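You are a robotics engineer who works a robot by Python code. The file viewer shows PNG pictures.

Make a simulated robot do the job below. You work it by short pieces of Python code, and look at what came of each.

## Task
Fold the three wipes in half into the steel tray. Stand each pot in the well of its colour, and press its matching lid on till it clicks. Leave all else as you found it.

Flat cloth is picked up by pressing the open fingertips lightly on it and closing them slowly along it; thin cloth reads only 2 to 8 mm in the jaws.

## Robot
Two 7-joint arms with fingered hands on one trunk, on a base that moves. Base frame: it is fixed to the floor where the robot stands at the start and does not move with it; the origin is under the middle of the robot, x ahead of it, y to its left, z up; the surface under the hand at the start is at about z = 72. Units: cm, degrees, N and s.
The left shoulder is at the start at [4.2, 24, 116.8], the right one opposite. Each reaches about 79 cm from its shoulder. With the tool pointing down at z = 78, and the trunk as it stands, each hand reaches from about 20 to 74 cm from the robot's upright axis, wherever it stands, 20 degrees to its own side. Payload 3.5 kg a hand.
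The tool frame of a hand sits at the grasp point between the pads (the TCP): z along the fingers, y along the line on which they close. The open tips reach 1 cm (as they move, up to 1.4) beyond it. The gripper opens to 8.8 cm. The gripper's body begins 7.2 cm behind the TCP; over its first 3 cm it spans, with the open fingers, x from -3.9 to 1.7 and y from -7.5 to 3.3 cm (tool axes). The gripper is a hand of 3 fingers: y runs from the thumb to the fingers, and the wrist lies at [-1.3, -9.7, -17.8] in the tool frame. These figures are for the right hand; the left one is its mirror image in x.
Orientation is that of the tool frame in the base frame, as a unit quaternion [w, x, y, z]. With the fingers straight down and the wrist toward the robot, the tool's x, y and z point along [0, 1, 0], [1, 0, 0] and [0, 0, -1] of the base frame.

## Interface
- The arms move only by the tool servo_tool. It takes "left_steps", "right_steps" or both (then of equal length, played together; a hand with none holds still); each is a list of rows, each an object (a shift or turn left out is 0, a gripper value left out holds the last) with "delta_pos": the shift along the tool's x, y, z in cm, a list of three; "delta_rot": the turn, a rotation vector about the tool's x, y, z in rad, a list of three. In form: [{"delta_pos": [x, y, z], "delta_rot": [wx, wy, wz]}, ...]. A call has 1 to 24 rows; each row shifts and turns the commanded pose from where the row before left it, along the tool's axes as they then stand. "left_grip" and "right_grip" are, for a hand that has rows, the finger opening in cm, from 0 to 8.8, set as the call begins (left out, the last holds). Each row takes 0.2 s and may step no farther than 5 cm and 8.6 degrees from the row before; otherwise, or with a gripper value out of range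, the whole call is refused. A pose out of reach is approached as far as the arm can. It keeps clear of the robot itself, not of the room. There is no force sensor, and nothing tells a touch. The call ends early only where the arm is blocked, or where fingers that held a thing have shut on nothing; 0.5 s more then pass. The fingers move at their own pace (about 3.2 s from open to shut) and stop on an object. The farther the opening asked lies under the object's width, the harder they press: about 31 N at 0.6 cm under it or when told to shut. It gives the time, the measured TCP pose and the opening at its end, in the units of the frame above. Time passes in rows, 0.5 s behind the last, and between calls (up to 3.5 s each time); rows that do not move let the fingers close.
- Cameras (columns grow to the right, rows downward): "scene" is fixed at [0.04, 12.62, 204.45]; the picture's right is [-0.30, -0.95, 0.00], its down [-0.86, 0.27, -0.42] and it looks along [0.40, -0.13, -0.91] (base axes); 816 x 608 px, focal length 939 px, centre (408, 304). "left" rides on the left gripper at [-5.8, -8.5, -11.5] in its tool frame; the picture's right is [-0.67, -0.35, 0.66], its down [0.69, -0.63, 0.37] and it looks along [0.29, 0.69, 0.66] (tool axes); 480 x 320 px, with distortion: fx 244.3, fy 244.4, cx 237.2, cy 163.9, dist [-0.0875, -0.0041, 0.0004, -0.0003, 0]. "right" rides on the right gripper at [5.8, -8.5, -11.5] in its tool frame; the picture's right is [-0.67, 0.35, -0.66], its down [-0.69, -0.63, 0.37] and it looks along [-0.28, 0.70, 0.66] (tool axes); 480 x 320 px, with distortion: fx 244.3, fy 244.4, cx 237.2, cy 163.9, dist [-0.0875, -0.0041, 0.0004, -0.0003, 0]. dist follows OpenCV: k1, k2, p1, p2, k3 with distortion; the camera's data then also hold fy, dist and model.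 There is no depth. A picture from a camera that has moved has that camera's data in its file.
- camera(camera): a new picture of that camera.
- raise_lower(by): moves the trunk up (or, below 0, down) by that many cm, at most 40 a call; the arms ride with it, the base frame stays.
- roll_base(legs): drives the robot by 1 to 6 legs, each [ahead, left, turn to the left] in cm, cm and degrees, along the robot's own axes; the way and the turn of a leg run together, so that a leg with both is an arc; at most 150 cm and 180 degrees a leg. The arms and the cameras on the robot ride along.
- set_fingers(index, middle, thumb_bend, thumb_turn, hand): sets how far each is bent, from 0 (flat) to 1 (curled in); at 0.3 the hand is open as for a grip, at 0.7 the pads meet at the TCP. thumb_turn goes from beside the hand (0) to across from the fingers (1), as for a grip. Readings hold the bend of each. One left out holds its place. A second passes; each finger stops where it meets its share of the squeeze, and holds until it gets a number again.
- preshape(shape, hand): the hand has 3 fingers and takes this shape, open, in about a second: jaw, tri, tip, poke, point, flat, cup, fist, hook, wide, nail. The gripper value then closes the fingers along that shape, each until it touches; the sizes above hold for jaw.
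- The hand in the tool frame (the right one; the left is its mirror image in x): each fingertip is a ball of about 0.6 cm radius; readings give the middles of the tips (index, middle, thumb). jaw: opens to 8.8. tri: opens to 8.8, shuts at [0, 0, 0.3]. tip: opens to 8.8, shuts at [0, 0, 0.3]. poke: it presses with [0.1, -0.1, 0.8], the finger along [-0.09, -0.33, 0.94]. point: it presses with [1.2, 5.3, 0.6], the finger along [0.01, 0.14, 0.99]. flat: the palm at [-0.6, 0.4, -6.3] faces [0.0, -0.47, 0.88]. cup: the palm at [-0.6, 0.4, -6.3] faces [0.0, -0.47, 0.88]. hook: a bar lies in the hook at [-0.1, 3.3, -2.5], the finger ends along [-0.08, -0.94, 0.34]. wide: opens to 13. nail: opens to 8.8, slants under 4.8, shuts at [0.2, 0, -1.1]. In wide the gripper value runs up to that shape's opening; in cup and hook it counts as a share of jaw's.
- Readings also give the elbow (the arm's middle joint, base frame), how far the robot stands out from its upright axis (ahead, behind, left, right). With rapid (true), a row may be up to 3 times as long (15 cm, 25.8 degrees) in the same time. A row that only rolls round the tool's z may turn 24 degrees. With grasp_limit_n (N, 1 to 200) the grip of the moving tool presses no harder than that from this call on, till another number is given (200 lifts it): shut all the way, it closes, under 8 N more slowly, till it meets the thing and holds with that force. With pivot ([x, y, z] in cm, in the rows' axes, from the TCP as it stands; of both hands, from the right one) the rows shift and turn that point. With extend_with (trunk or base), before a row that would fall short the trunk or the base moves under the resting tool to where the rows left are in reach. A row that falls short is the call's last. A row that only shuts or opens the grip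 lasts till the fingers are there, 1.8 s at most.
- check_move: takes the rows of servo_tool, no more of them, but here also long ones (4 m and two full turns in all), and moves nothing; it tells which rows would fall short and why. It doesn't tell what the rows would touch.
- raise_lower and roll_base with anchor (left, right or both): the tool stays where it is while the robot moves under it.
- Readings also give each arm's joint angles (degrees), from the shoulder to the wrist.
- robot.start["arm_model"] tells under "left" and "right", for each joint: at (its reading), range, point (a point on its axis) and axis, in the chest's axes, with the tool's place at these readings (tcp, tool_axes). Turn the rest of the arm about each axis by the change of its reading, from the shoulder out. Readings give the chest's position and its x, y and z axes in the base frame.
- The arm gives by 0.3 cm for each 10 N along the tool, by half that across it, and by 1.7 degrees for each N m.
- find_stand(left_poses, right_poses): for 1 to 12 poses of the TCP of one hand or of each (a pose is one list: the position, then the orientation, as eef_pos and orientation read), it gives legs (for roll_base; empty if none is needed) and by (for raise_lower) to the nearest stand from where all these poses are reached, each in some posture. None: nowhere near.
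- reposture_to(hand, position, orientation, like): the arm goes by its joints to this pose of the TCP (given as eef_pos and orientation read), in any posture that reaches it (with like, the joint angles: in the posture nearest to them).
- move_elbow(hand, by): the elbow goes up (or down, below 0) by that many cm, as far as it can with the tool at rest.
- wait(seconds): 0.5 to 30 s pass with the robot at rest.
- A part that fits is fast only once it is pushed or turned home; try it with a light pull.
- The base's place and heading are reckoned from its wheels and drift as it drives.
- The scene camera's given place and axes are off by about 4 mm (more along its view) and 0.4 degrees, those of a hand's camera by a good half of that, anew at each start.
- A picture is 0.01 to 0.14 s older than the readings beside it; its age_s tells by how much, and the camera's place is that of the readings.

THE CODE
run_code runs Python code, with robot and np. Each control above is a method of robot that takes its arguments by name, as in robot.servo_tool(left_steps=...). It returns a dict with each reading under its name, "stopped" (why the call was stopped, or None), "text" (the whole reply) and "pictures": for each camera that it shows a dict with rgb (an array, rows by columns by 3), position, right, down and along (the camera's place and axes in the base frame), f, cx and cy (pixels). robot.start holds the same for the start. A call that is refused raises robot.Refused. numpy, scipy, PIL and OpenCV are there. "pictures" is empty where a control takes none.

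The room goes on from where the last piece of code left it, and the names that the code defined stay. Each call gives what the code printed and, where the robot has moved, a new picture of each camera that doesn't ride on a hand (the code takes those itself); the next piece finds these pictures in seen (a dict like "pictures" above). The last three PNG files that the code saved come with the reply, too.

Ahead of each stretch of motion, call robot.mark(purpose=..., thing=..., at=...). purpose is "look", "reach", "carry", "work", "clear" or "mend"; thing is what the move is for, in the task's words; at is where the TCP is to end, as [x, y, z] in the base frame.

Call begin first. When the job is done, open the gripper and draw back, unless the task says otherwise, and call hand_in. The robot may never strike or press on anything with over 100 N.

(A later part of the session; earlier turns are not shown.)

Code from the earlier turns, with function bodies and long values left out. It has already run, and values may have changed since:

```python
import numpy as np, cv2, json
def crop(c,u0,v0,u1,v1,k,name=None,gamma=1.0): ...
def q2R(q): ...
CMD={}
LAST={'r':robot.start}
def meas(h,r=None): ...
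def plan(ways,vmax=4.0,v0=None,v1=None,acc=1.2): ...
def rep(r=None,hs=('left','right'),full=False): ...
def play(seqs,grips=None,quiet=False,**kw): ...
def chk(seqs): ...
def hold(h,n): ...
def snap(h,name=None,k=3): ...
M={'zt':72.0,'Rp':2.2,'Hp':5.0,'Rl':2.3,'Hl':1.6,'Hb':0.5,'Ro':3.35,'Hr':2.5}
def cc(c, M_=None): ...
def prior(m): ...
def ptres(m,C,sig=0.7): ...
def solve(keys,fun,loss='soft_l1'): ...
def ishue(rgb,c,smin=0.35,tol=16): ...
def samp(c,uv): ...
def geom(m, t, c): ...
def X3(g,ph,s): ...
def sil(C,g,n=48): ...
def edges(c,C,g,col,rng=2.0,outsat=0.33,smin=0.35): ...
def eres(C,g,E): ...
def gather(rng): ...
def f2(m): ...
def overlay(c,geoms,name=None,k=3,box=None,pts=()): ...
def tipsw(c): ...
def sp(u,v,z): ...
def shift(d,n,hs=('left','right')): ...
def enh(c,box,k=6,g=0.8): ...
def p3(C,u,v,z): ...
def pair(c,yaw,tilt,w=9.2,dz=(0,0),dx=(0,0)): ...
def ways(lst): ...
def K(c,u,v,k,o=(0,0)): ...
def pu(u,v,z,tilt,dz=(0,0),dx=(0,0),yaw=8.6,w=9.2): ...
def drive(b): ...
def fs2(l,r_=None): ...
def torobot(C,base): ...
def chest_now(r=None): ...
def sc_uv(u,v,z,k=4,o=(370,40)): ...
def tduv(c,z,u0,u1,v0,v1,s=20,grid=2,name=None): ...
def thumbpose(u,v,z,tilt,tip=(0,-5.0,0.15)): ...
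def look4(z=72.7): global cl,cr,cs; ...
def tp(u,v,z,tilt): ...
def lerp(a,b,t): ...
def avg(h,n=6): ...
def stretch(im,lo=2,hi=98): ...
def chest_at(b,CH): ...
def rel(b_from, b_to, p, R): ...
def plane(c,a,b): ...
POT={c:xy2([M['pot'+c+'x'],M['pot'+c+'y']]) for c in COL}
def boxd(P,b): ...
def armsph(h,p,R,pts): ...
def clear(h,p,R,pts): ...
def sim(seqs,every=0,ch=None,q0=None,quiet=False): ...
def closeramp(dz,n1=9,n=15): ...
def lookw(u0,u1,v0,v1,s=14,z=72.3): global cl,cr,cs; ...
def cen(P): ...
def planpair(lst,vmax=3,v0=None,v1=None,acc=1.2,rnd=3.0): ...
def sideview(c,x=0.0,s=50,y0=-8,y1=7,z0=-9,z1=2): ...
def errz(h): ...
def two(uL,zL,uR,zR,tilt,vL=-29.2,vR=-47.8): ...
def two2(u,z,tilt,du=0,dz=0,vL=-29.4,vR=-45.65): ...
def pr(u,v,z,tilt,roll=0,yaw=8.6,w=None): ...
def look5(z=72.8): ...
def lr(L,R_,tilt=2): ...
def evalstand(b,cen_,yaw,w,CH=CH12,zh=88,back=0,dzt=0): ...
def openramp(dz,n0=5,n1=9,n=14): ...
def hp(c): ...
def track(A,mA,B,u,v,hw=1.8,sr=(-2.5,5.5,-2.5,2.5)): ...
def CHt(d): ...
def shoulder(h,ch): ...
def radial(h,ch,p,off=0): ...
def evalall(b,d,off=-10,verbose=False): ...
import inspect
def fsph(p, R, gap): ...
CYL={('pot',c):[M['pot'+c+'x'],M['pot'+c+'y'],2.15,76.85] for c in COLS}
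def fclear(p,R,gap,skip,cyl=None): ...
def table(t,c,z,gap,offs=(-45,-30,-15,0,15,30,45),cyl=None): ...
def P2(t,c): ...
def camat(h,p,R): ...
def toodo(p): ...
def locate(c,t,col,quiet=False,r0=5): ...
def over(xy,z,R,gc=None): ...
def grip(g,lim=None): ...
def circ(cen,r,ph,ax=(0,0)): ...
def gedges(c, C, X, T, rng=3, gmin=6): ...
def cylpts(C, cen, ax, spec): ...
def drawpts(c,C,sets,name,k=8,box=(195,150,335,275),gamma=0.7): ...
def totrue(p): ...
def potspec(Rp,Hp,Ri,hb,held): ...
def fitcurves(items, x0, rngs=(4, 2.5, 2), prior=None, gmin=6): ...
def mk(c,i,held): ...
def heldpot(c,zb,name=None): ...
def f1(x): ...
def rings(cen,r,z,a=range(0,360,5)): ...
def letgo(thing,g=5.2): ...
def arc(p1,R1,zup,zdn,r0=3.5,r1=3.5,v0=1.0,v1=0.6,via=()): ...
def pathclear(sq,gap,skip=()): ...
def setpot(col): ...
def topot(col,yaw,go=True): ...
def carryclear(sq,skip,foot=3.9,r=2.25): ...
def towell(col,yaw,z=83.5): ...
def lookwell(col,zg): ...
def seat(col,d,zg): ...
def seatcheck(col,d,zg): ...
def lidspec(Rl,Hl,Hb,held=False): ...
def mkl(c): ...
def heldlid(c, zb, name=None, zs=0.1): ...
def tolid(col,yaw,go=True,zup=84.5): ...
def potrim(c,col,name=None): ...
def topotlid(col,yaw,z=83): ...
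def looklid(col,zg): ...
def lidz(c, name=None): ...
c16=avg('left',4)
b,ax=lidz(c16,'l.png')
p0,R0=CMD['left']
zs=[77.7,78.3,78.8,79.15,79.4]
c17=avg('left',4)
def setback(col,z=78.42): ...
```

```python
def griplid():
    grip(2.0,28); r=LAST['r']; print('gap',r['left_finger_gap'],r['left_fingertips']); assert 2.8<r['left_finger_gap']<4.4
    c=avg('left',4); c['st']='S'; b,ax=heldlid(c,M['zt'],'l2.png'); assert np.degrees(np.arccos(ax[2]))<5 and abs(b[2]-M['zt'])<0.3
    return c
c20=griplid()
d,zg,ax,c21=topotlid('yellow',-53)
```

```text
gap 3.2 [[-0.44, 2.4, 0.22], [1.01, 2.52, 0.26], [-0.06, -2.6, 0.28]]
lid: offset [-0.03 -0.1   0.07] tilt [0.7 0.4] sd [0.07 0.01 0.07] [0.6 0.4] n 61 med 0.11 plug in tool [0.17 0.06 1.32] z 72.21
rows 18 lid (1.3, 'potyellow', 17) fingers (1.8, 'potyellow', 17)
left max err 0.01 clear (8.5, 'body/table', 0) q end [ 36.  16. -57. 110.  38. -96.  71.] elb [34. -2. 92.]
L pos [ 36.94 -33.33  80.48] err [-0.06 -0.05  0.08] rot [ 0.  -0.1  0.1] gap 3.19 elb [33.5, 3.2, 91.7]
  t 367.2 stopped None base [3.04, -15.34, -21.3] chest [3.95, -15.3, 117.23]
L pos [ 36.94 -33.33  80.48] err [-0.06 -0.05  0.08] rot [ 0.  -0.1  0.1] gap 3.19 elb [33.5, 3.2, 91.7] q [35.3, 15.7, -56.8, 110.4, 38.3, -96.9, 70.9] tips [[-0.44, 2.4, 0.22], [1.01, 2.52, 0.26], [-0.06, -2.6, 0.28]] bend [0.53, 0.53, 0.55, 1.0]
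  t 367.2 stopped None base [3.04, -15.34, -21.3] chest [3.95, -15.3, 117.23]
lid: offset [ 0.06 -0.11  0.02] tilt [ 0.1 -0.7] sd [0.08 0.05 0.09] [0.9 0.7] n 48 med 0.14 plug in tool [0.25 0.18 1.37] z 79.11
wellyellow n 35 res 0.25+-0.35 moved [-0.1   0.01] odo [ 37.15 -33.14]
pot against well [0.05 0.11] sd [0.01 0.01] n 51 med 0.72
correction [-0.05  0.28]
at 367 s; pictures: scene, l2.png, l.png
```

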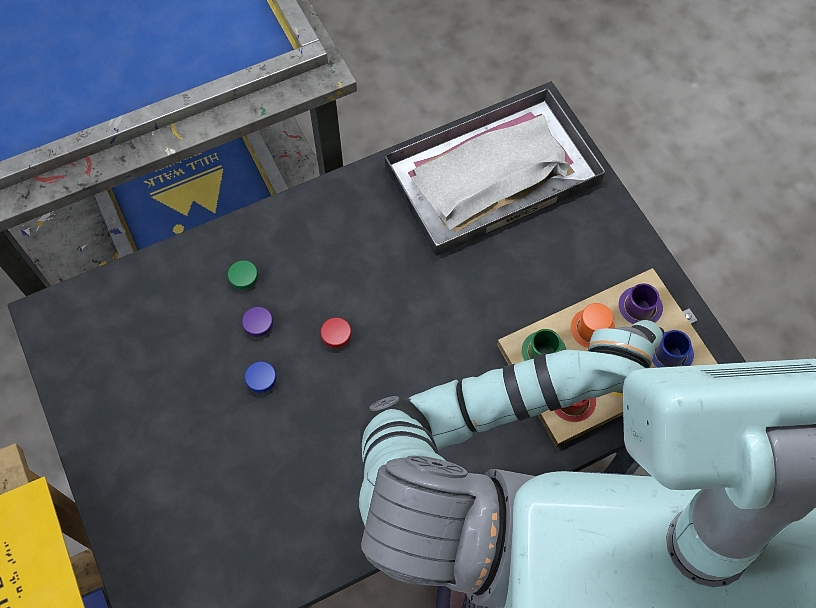

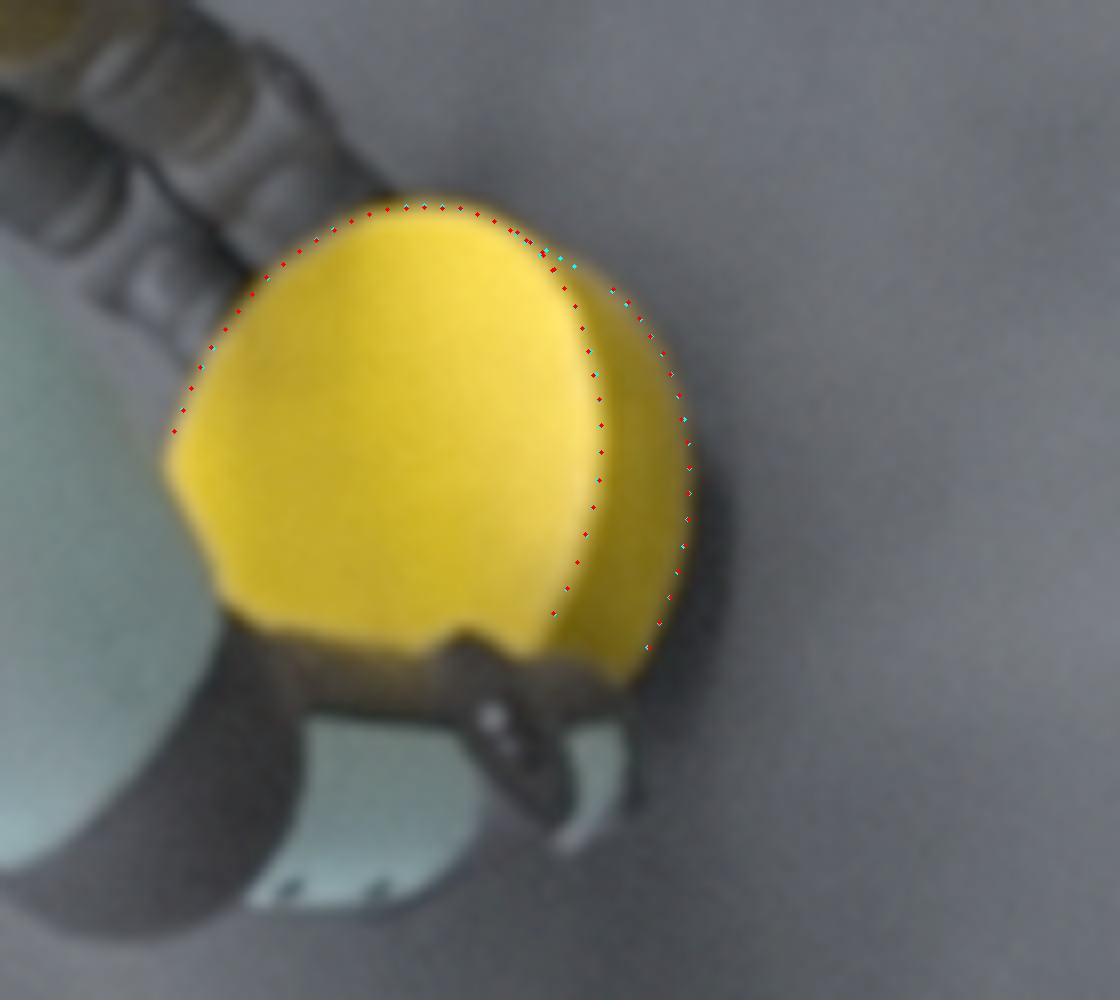

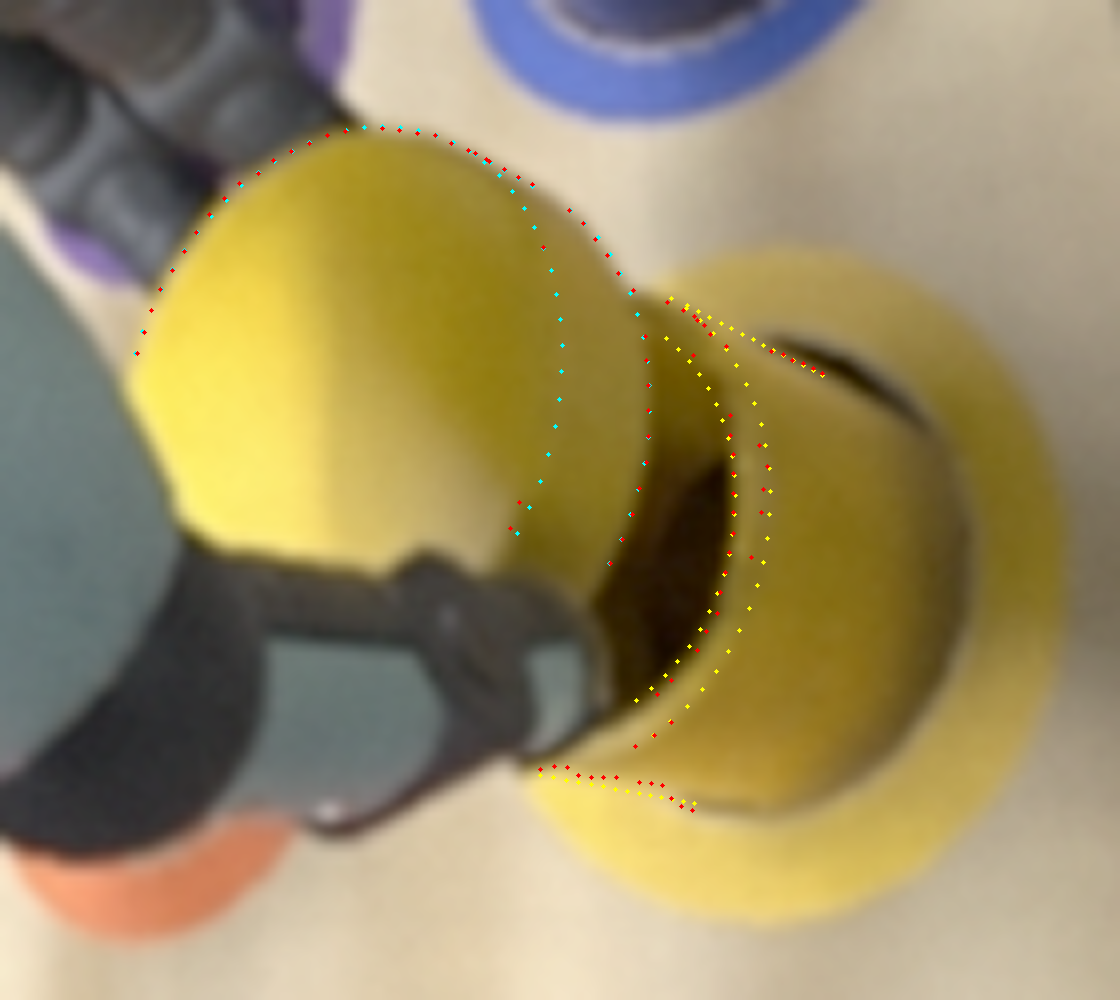

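```python
def lidon(col,d,zg):
    p0,R0=CMD['left']; xy=meas('left')[0][:2]+d-[0.02,0.045]; zs=78.55+(zg-73.5)   # TCP height when the lid sits
    play(plan({'left':[(np.r_[xy,p0[2]-0.6],R0,0.2),(np.r_[xy,zs-0.1],R0)]},vmax=0.6,v0=0.6,v1=0.25))
    c=avg('left',3); c['st']='S'; crop(c,195,150,335,275,6,'l.png',0.7)
    z=meas('left')[0][2]; print('touch: %.2f over the seat'%(z-zs)); 
    if z-zs>0.22: print('plug may stand on the rim'); return None
    robot.mark(purpose='work',thing=col+' lid',at=np.r_[xy,zs-0.2].round(1).tolist())
    play({'left':[(np.r_[xy,zs+t],R0) for t in(-0.35,-0.65,-0.9,-1.15,-1.35,-1.35)]})
    print('pressed: %.2f'%(meas('left')[0][2]-zs),LAST['r']['left_fingertips'])
    play({'left':[(np.r_[xy,zs+t],R0) for t in(-0.85,-0.25,0.25,0.6,0.85)]})
    c=avg('left',4); c['st']='S'; crop(c,195,150,335,275,8,'l2.png',0.7); return zs
zs=lidon('yellow',d,zg)
```

```text
L pos [ 36.84 -33.14  78.64] err [-0.03 -0.05  0.16] rot [ 0.  -0.1  0.1] gap 3.2 elb [33.5, 3.8, 91.6]
  t 368.3 stopped None base [3.04, -15.34, -21.3] chest [3.94, -15.31, 117.22]
touch: 0.06 over the seat
L pos [ 36.84 -33.22  78.31] err [-0.03 -0.13  1.08] rot [-0.4 -0.3  0.1] gap 3.22 elb [33.4, 3.8, 91.6]
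  t 369.6 stopped None base [3.04, -15.34, -21.3] chest [3.72, -15.18, 117.25]
pressed: -0.27 [[-0.44, 2.4, 0.22], [1.02, 2.43, 0.3], [0.0, -2.51, 0.25]]
L pos [ 36.84 -33.12  79.5 ] err [-0.03 -0.03  0.07] rot [ 0.  -0.1  0.1] gap 3.2 elb [33.4, 3.7, 91.6]
  t 371.6 stopped None base [3.04, -15.34, -21.3] chest [3.95, -15.32, 117.22]
at 372 s; pictures: scene, l.png, l2.png
```

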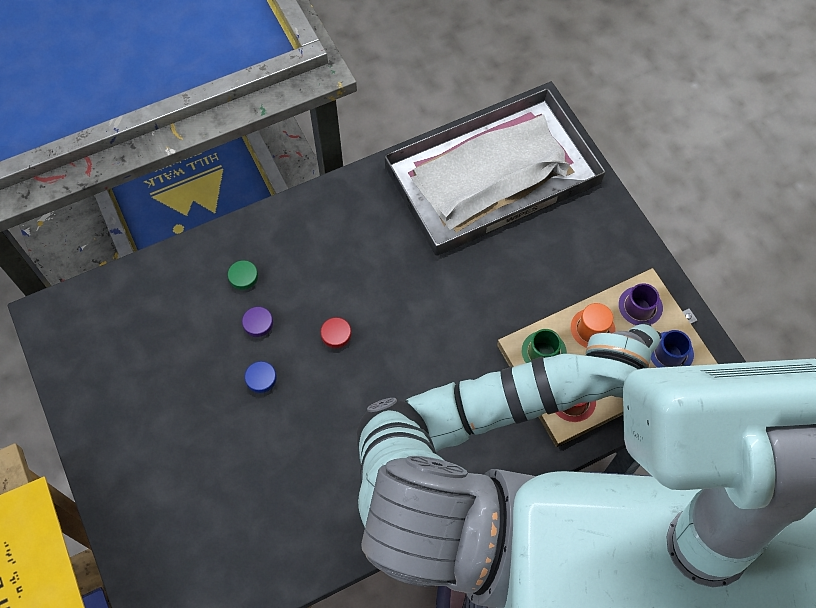

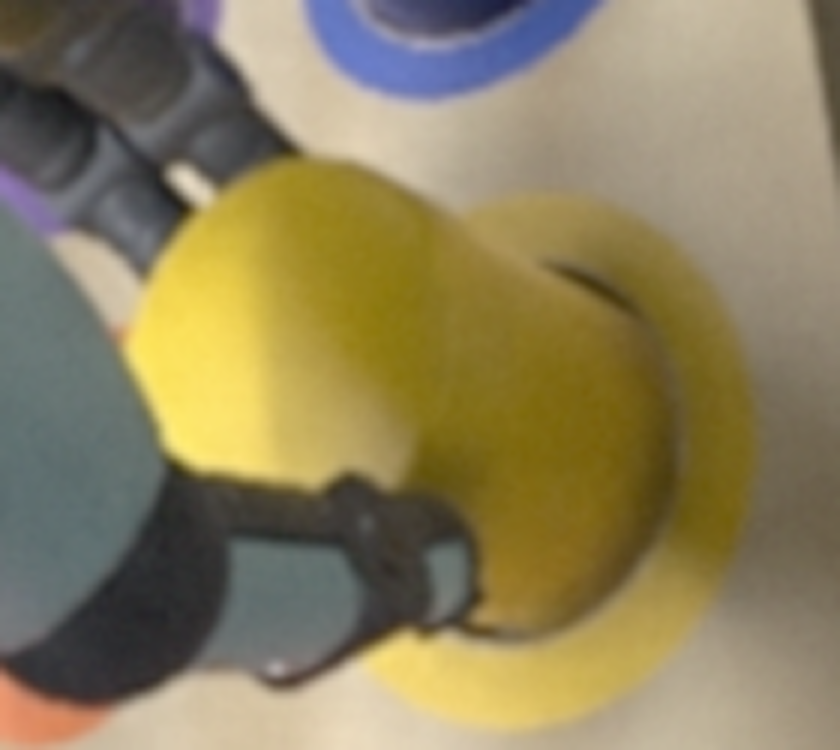

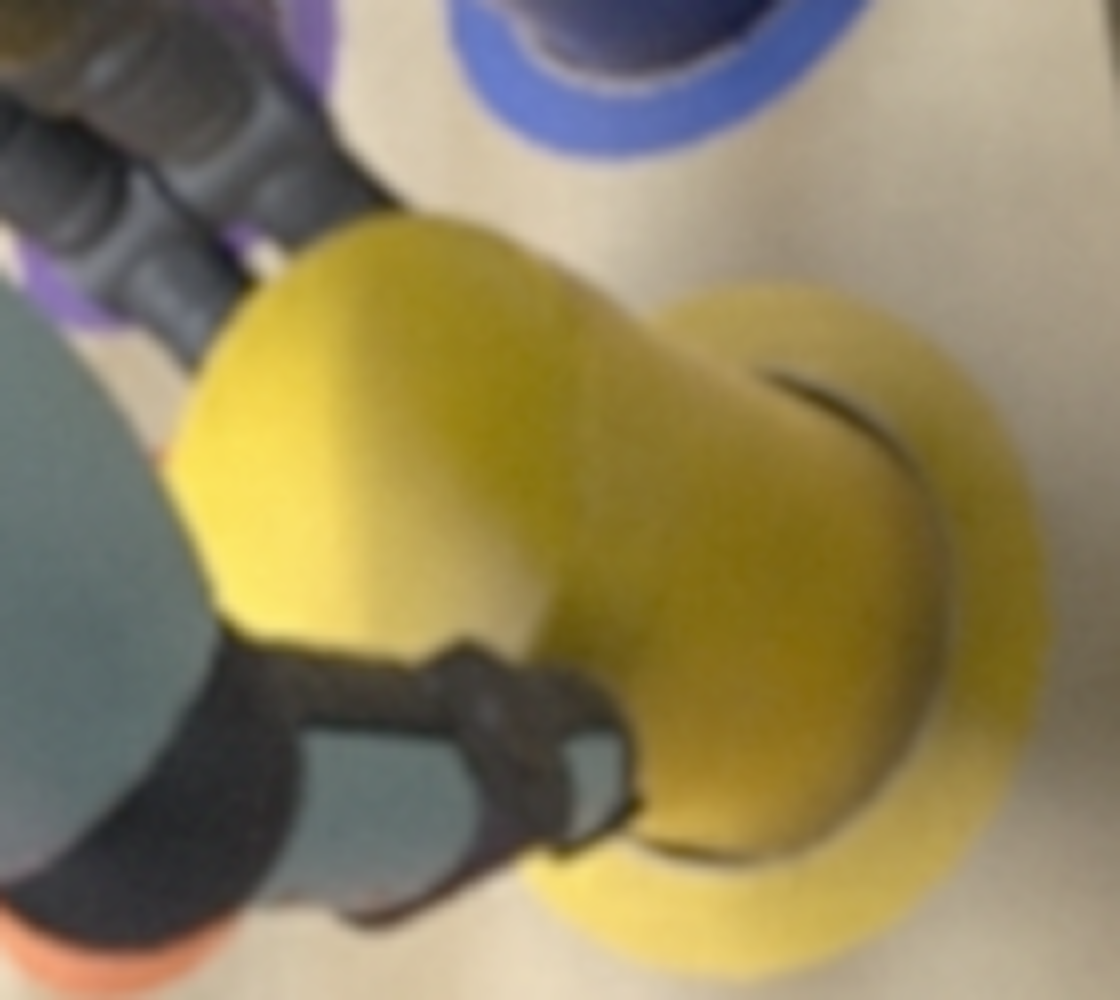

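```python
c22=setback('yellow',zs-0.13)
c23,b23=tolid('red',-20)
```

```text
L pos [ 36.89 -33.05  78.49] err [0.02 0.04 0.04] rot [ 0.  -0.1  0.1] gap 3.2 elb [33.3, 3.9, 91.5]
  t 372.4 stopped None base [3.04, -15.34, -21.3] chest [3.95, -15.31, 117.22]
red rows 17 fingers (0.7, 'lidyellow', 0)
left max err 0.01 clear (6.9, 'body/potyellow', 0) q end [  5.  58. -23. 102.  43. -52.  51.] elb [ 32.  23. 100.]
L pos [57.16  4.99 73.53] err [-0.06  0.03  0.03] rot [-0.1  0.1 -0.4] gap 6.08 elb [27.8, 27.9, 99.7]
  t 378.1 stopped None base [3.04, -15.34, -21.3] chest [3.98, -15.16, 117.17]
lid: offset [-0.02  0.02  0.03] tilt [-0.4 -0.1] sd [0.07 0.02 0.07] [0.6 0.5] n 61 med 0.16 plug in tool [0.3  0.02 1.35] z 72.18
at 378 s; pictures: scene, l2.png, l.png
```

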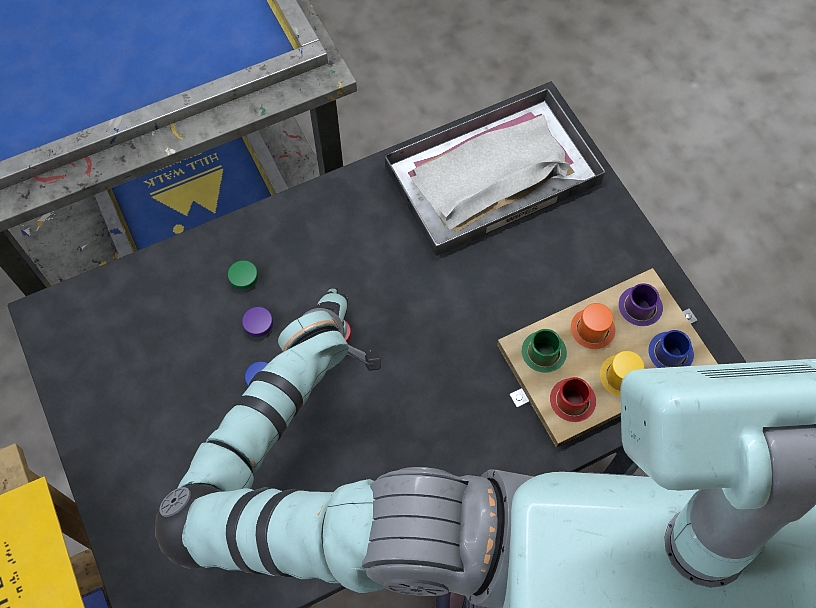

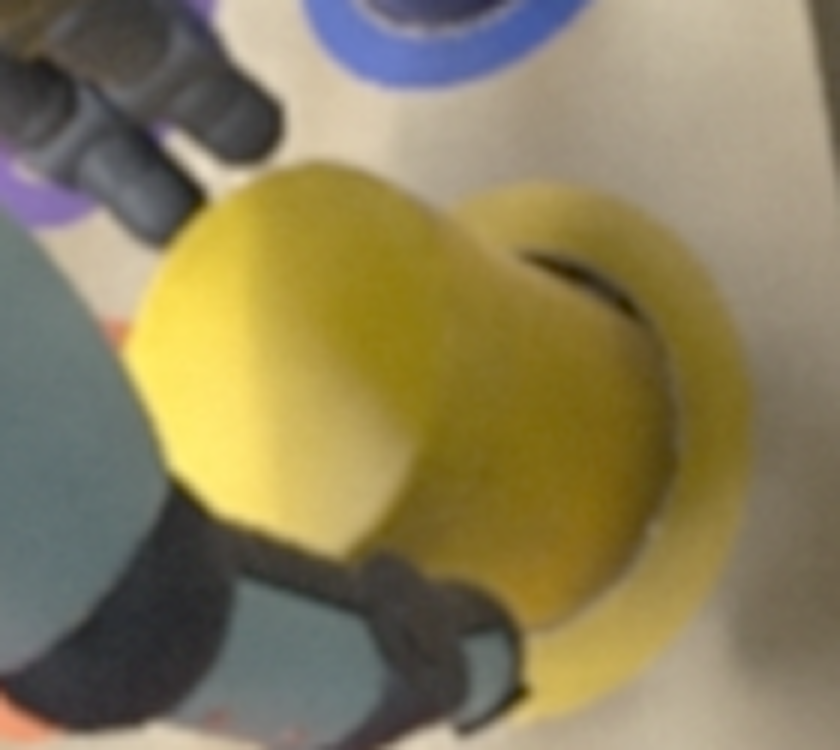

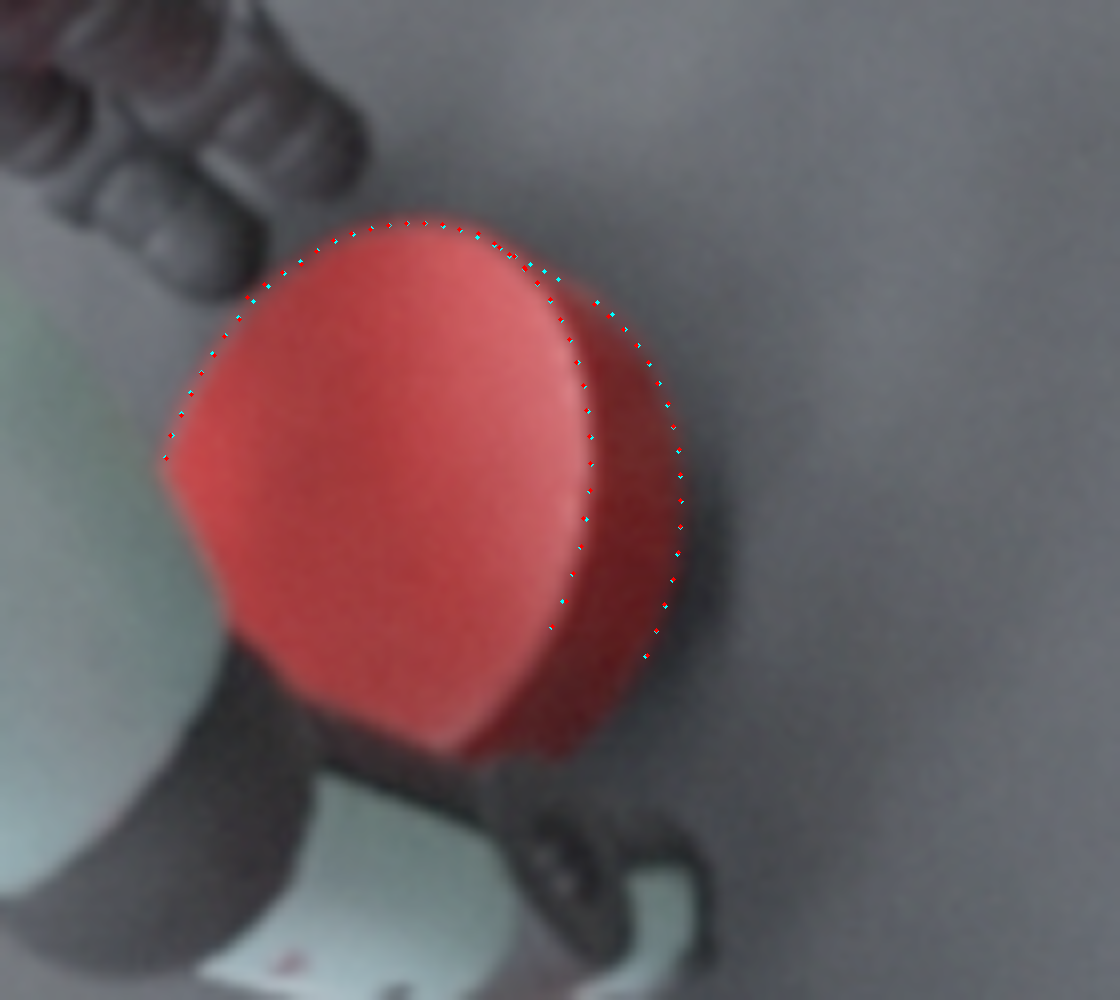

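```python
c24=griplid()
d,zg,ax,c25=topotlid('red',-48)
```

```text
gap 3.29 [[-0.57, 2.35, 0.26], [0.87, 2.45, 0.25], [0.0, -2.47, 0.27]]
lid: offset [0.06 0.02 0.07] tilt [ 0.2 -0. ] sd [0.08 0.02 0.08] [0.6 0.5] n 61 med 0.19 plug in tool [0.32 0.11 1.37] z 72.21
rows 16 lid (1.3, 'potred', 15) fingers (1.8, 'potred', 15)
left max err 0.01 clear (8.4, 'body/table', 0) q end [  24.   26.  -55.  126.   36. -101.   75.] elb [32.  6. 91.]
L pos [ 35.79 -24.84  80.48] err [0.05 0.04 0.08] rot [ 0.1 -0.2 -0.1] gap 3.24 elb [30.8, 11.0, 90.6]
  t 383.8 stopped None base [3.04, -15.34, -21.3] chest [3.95, -15.27, 117.17]
L pos [ 35.79 -24.84  80.48] err [0.05 0.04 0.08] rot [ 0.1 -0.2 -0.1] gap 3.24 elb [30.8, 11.0, 90.6] q [24.2, 26.1, -54.9, 126.4, 35.9, -101.2, 74.5] tips [[-0.57, 2.35, 0.26], [0.87, 2.45, 0.25], [0.0, -2.47, 0.27]] bend [0.54, 0.52, 0.55, 1.0]
  t 383.8 stopped None base [3.04, -15.34, -21.3] chest [3.95, -15.27, 117.17]
lid: offset [-0.12  0.11  0.34] tilt [2.1 1.4] sd [0.09 0.05 0.1 ] [0.9 0.6] n 53 med 0.22 plug in tool [ 0.26 -0.12  1.1 ] z 79.38
wellred n 36 res 0.09+-0.26 moved [-0.01  0.01] odo [ 35.98 -24.72]
pot against well [0.12 0.1 ] sd [0.01 0.01] n 53 med 0.43
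correction [ 0.19 -0.05]
at 384 s; pictures: scene, l2.png, l.png
```

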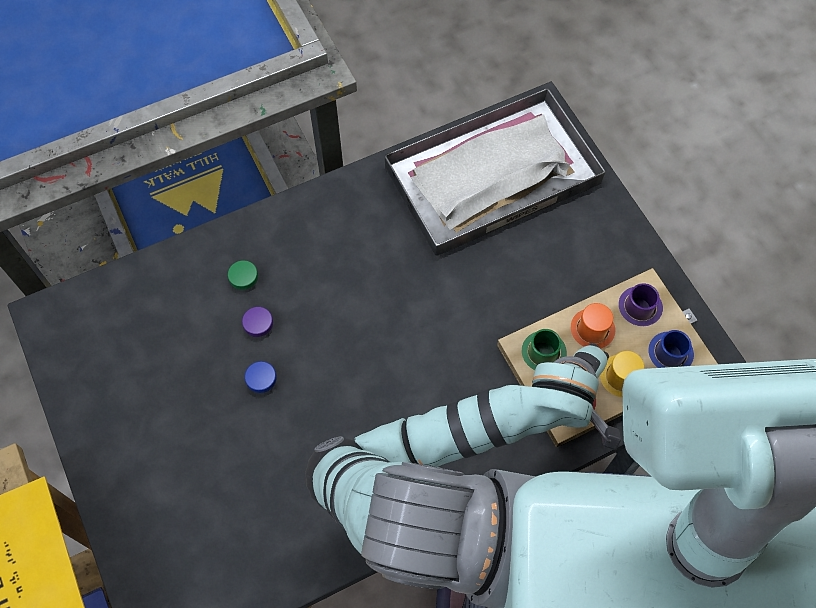

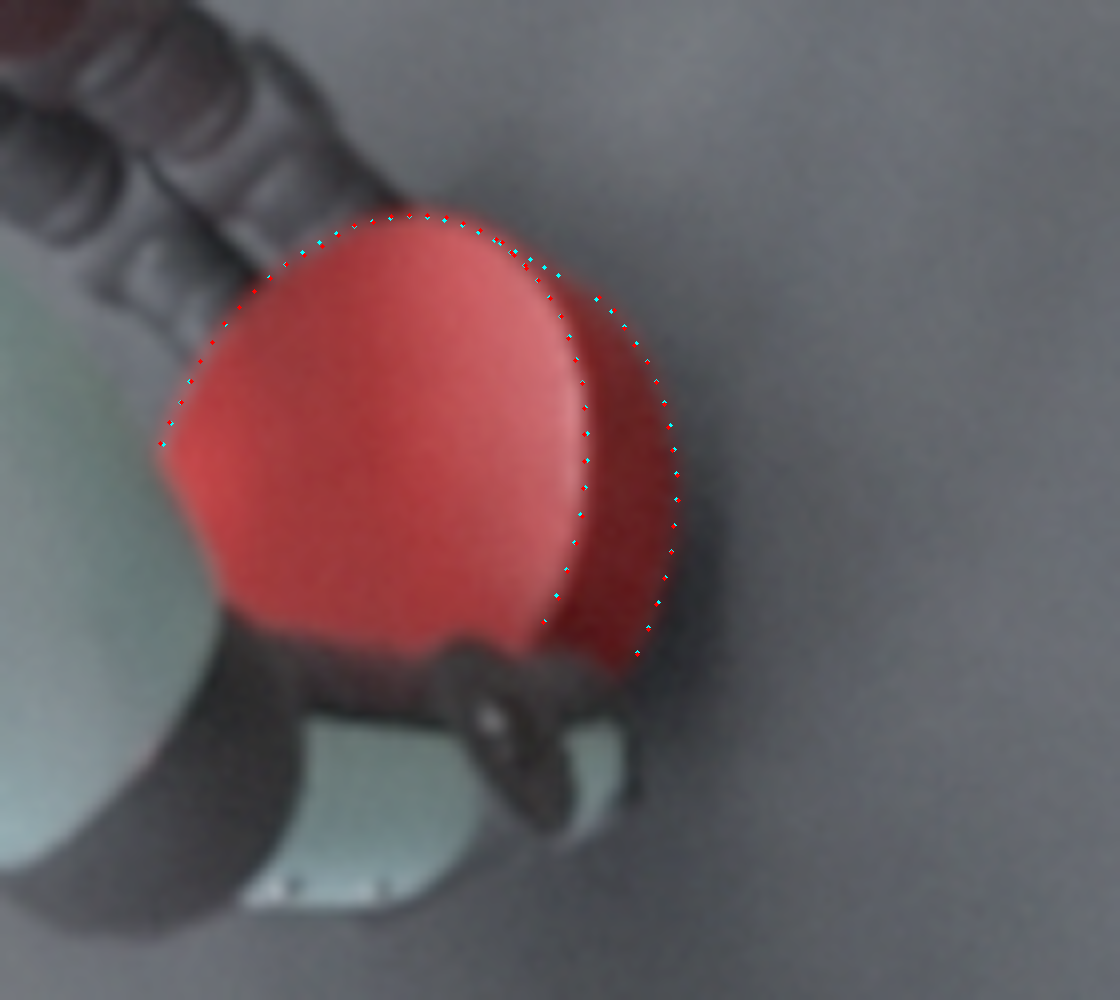

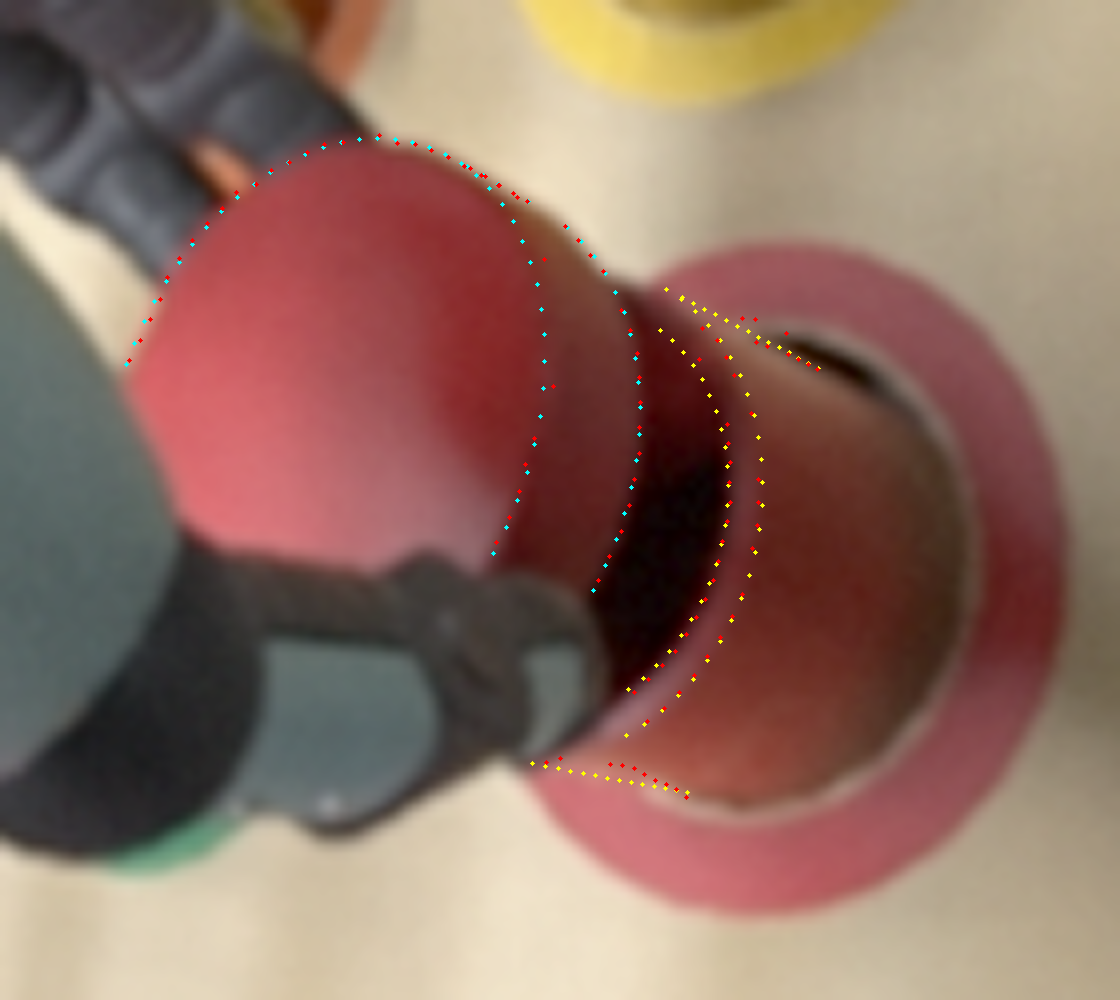

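```python
def looklid2(c,col,zg):
    b,ax=heldlid(c,c['tool'][0][2]-(zg-M['zt'])+0.03,zs=0.015)
    q=potrim(c,col); d=q-b[:2]; print('correction',d.round(2)); return d
exec(inspect.getsource(looklid).replace("(zg-M['zt']))","(zg-M['zt'])+0.03,zs=0.015)"))
d=looklid2(c25,'red',zg)
assert np.hypot(*(d-[-0.02,0.08]))<0.12
zs=lidon('red',d,zg)
```

```text
lid: offset [ 0.16 -0.01  0.  ] tilt [ 0.8 -0.8] sd [0.02 0.02 0.02] [0.8 0.5] n 54 med 0.22 plug in tool [0.38 0.16 1.41] z 79.08
pot against well [0.12 0.1 ] sd [0.01 0.01] n 53 med 0.43
correction [-0.09  0.08]
L pos [ 35.66 -24.75  78.7 ] err [-0.02  0.05  0.17] rot [-0.  -0.3 -0.1] gap 3.24 elb [30.9, 11.6, 90.8]
  t 385.0 stopped None base [3.04, -15.34, -21.3] chest [3.93, -15.27, 117.21]
touch: 0.07 over the seat
L pos [ 35.67 -24.84  78.34] err [-0.01 -0.04  1.06] rot [-0.2 -0.2  0.1] gap 3.28 elb [30.9, 11.6, 90.8]
  t 386.3 stopped None base [3.04, -15.34, -21.3] chest [3.72, -15.17, 117.23]
pressed: -0.29 [[-0.53, 2.33, 0.27], [0.87, 2.45, 0.25], [0.22, -2.6, 0.16]]
L pos [ 35.68 -24.82  79.61] err [-0.   -0.02  0.13] rot [0.1 0.1 0.1] gap 3.26 elb [30.9, 11.3, 90.7]
  t 387.7 stopped None base [3.04, -15.34, -21.3] chest [3.95, -15.28, 117.2]
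at 388 s; pictures: scene, l.png, l2.png
```

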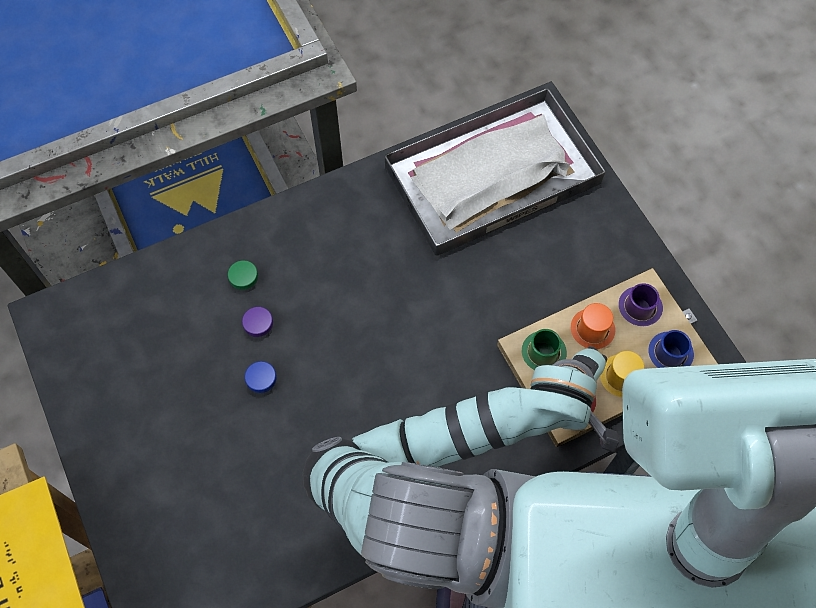

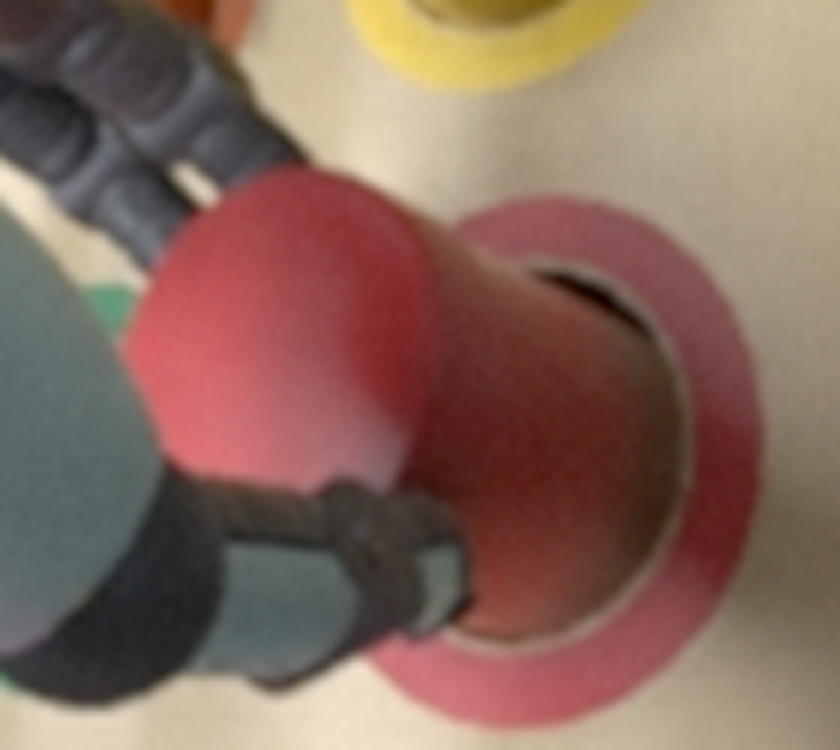

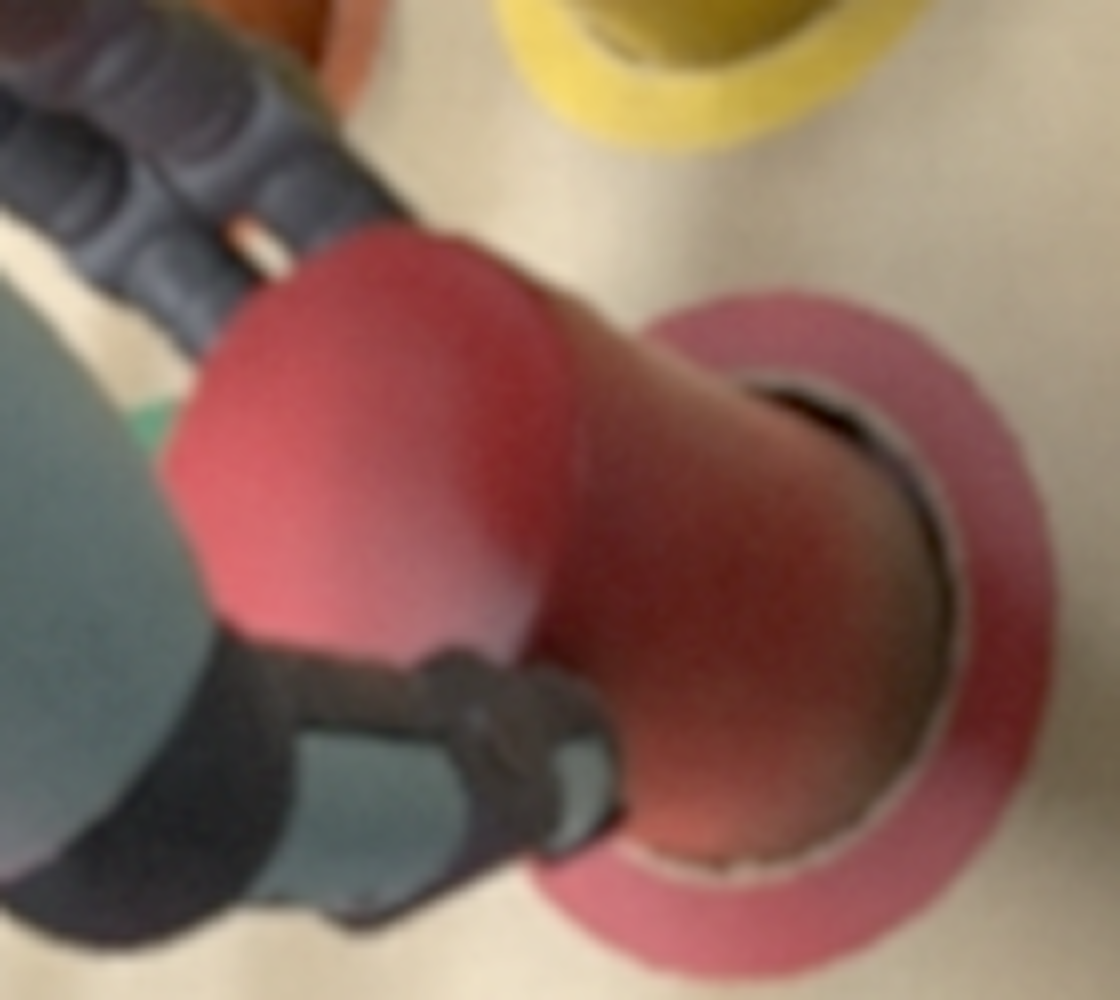

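```python
c26=setback('red',zs-0.13)
for yaw in (0,10,20):
    sq=tolid('blue',yaw,go=False); sim(sq,every=4)
```

```text
L pos [ 35.7  -24.81  78.62] err [ 0.02 -0.01  0.12] rot [-0.   0.1 -0.1] gap 3.26 elb [30.7, 11.5, 90.7]
  t 388.7 stopped None base [3.04, -15.34, -21.3] chest [3.94, -15.27, 117.21]
blue rows 18 fingers (0.7, 'lidblue', 16)
left max err 0.01 clear (6.9, 'body/potred', 0) q end [-14.  65. -12. 105.  36. -48.  70.] elb [ 27.  29. 104.]
left max err 0.01 clear (6.9, 'body/potred', 0) q end [-14.  65. -12. 105.  36. -48.  70.] elb [ 27.  29. 104.]
  0 e0.0 q[24, 27, -56, 125, 34, -98, 74] elb[32.0, 6.0, 91.0] (6.9, 'body/potred')
  4 e0.0 q[17, 37, -43, 138, 43, -106, 78] elb[32.0, 13.0, 93.0] (13.5, 'body/potred')
  8 e0.0 q[-2, 62, -22, 137, 42, -80, 78] elb[30.0, 26.0, 102.0] (16.6, 'body/table')
  12 e0.0 q[-19, 75, -4, 120, 45, -56, 76] elb[28.0, 30.0, 109.0] (15.3, 'body/table')
  16 e0.0 q[-14, 66, -12, 105, 37, -48, 70] elb[27.0, 29.0, 104.0] (8.1, 'body/table')
  17 e0.0 q[-14, 65, -12, 105, 36, -48, 70] elb[27.0, 29.0, 104.0] (7.6, 'body/table')
blue rows 18 fingers (0.7, 'lidblue', 16)
left max err 0.01 clear (6.9, 'body/potred', 0) q end [-13.  60. -10. 106.  34. -59.  81.] elb [ 26.  28. 102.]
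left max err 0.01 clear (6.9, 'body/potred', 0) q end [-13.  60. -10. 106.  34. -59.  81.] elb [ 26.  28. 102.]
  0 e0.0 q[24, 27, -56, 125, 34, -98, 74] elb[32.0, 6.0, 91.0] (6.9, 'body/potred')
  4 e0.0 q[17, 36, -43, 138, 43, -108, 80] elb[32.0, 13.0, 92.0] (13.4, 'body/potred')
  8 e0.0 q[-2, 59, -22, 137, 42, -87, 84] elb[29.0, 25.0, 100.0] (16.6, 'body/table')
  12 e0.0 q[-17, 69, -3, 121, 44, -69, 85] elb[27.0, 30.0, 107.0] (15.3, 'body/table')
  16 e0.0 q[-13, 61, -10, 107, 35, -59, 81] elb[26.0, 28.0, 102.0] (8.1, 'body/table')
  17 e0.0 q[-13, 60, -10, 106, 34, -59, 81] elb[26.0, 28.0, 102.0] (7.6, 'body/table')
blue rows 18 fingers (0.7, 'lidblue', 16)
left max err 0.01 clear (6.9, 'body/potred', 0) q end [-11.  56.  -9. 107.  33. -70.  91.] elb [ 26.  27. 100.]
left max err 0.01 clear (6.9, 'body/potred', 0) q end [-11.  56.  -9. 107.  33. -70.  91.] elb [ 26.  27. 100.]
  0 e0.0 q[24, 27, -56, 125, 34, -98, 74] elb[32.0, 6.0, 91.0] (6.9, 'body/potred')
  4 e0.0 q[17, 35, -43, 138, 42, -110, 82] elb[32.0, 12.0, 92.0] (13.4, 'body/potred')
  8 e0.0 q[-2, 55, -22, 138, 41, -95, 89] elb[29.0, 24.0, 98.0] (16.6, 'body/table')
  12 e0.0 q[-14, 63, -3, 122, 45, -81, 94] elb[26.0, 29.0, 104.0] (15.3, 'body/table')
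  16 e0.0 q[-11, 57, -8, 108, 34, -70, 91] elb[26.0, 27.0, 100.0] (8.1, 'body/table')
  17 e0.0 q[-11, 56, -9, 107, 33, -70, 91] elb[26.0, 27.0, 100.0] (7.6, 'body/table')
at 390 s; pictures: scene, l2.png
```

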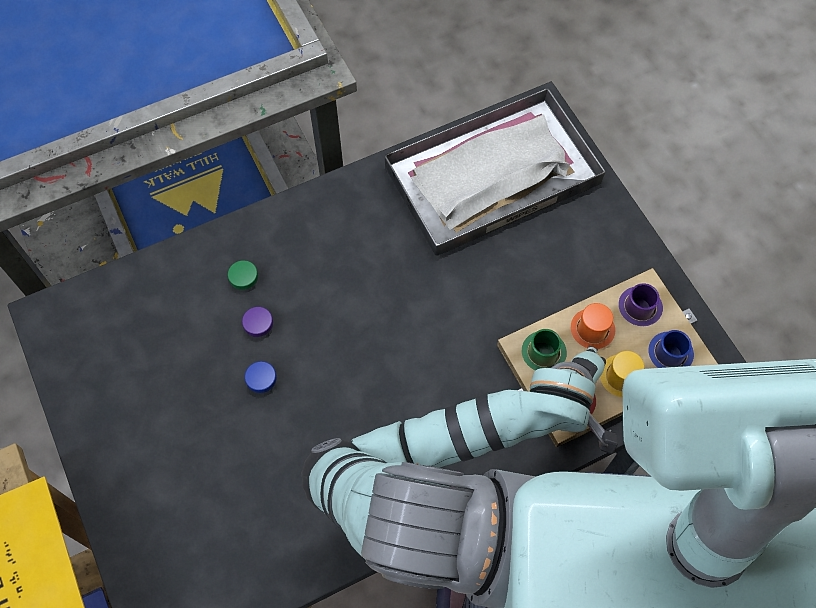

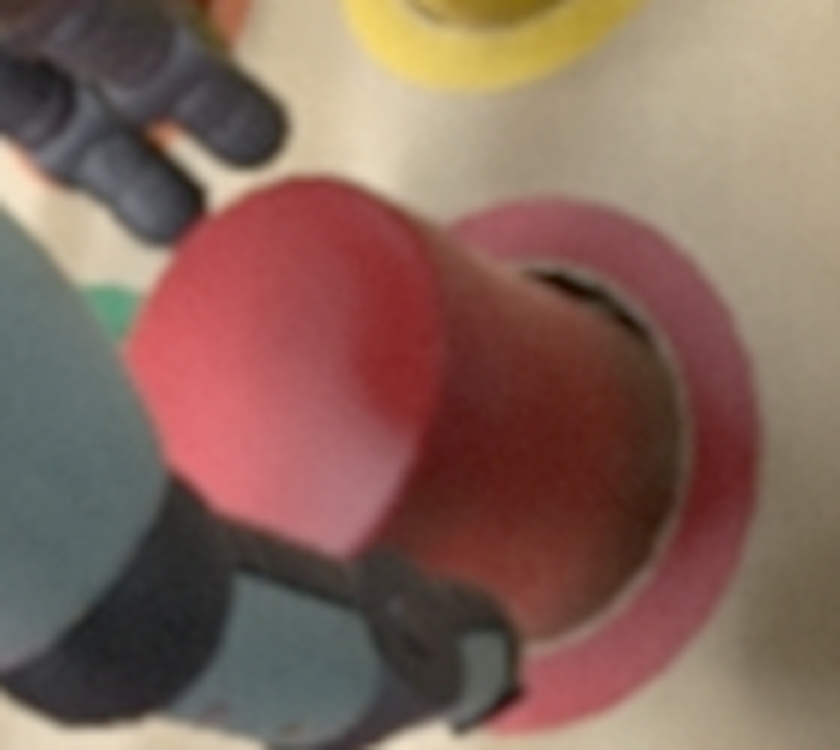

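```python
sq=tolid('blue',5,go=False); o=chk(sq)
if o['text'].startswith('every row is in reach'): c27,b27=tolid('blue',5)
```

```text
blue rows 18 fingers (0.7, 'lidblue', 16)
left max err 0.01 clear (6.9, 'body/potred', 0) q end [-13.  63. -11. 106.  35. -53.  76.] elb [ 26.  28. 103.]
check: every row is in reach
left fingertips at the last pose, as now bent (base frame): [[57.2, 17.4, 73.2], [57.0, 18.9, 73.2], [50.3, 17.4, 73.3]]
blue rows 18 fingers (0.7, 'lidblue', 16)
left max err 0.01 clear (6.9, 'body/potred', 0) q end [-13.  63. -11. 106.  35. -53.  76.] elb [ 26.  28. 103.]
L pos [53.88 17.59 73.59] err [ 0.03 -0.01  0.09] rot [ 0.2 -0.1 -0.1] gap 6.23 elb [21.4, 32.0, 102.5]
  t 394.6 stopped None base [3.04, -15.34, -21.3] chest [3.97, -15.13, 117.1]
lid: offset [-0.09  0.06 -0.01] tilt [-0.1 -0.2] sd [0.06 0.03 0.06] [0.4 0.5] n 60 med 0.13 plug in tool [ 0.35 -0.03  1.46] z 72.13
at 395 s; pictures: scene, l.png
```

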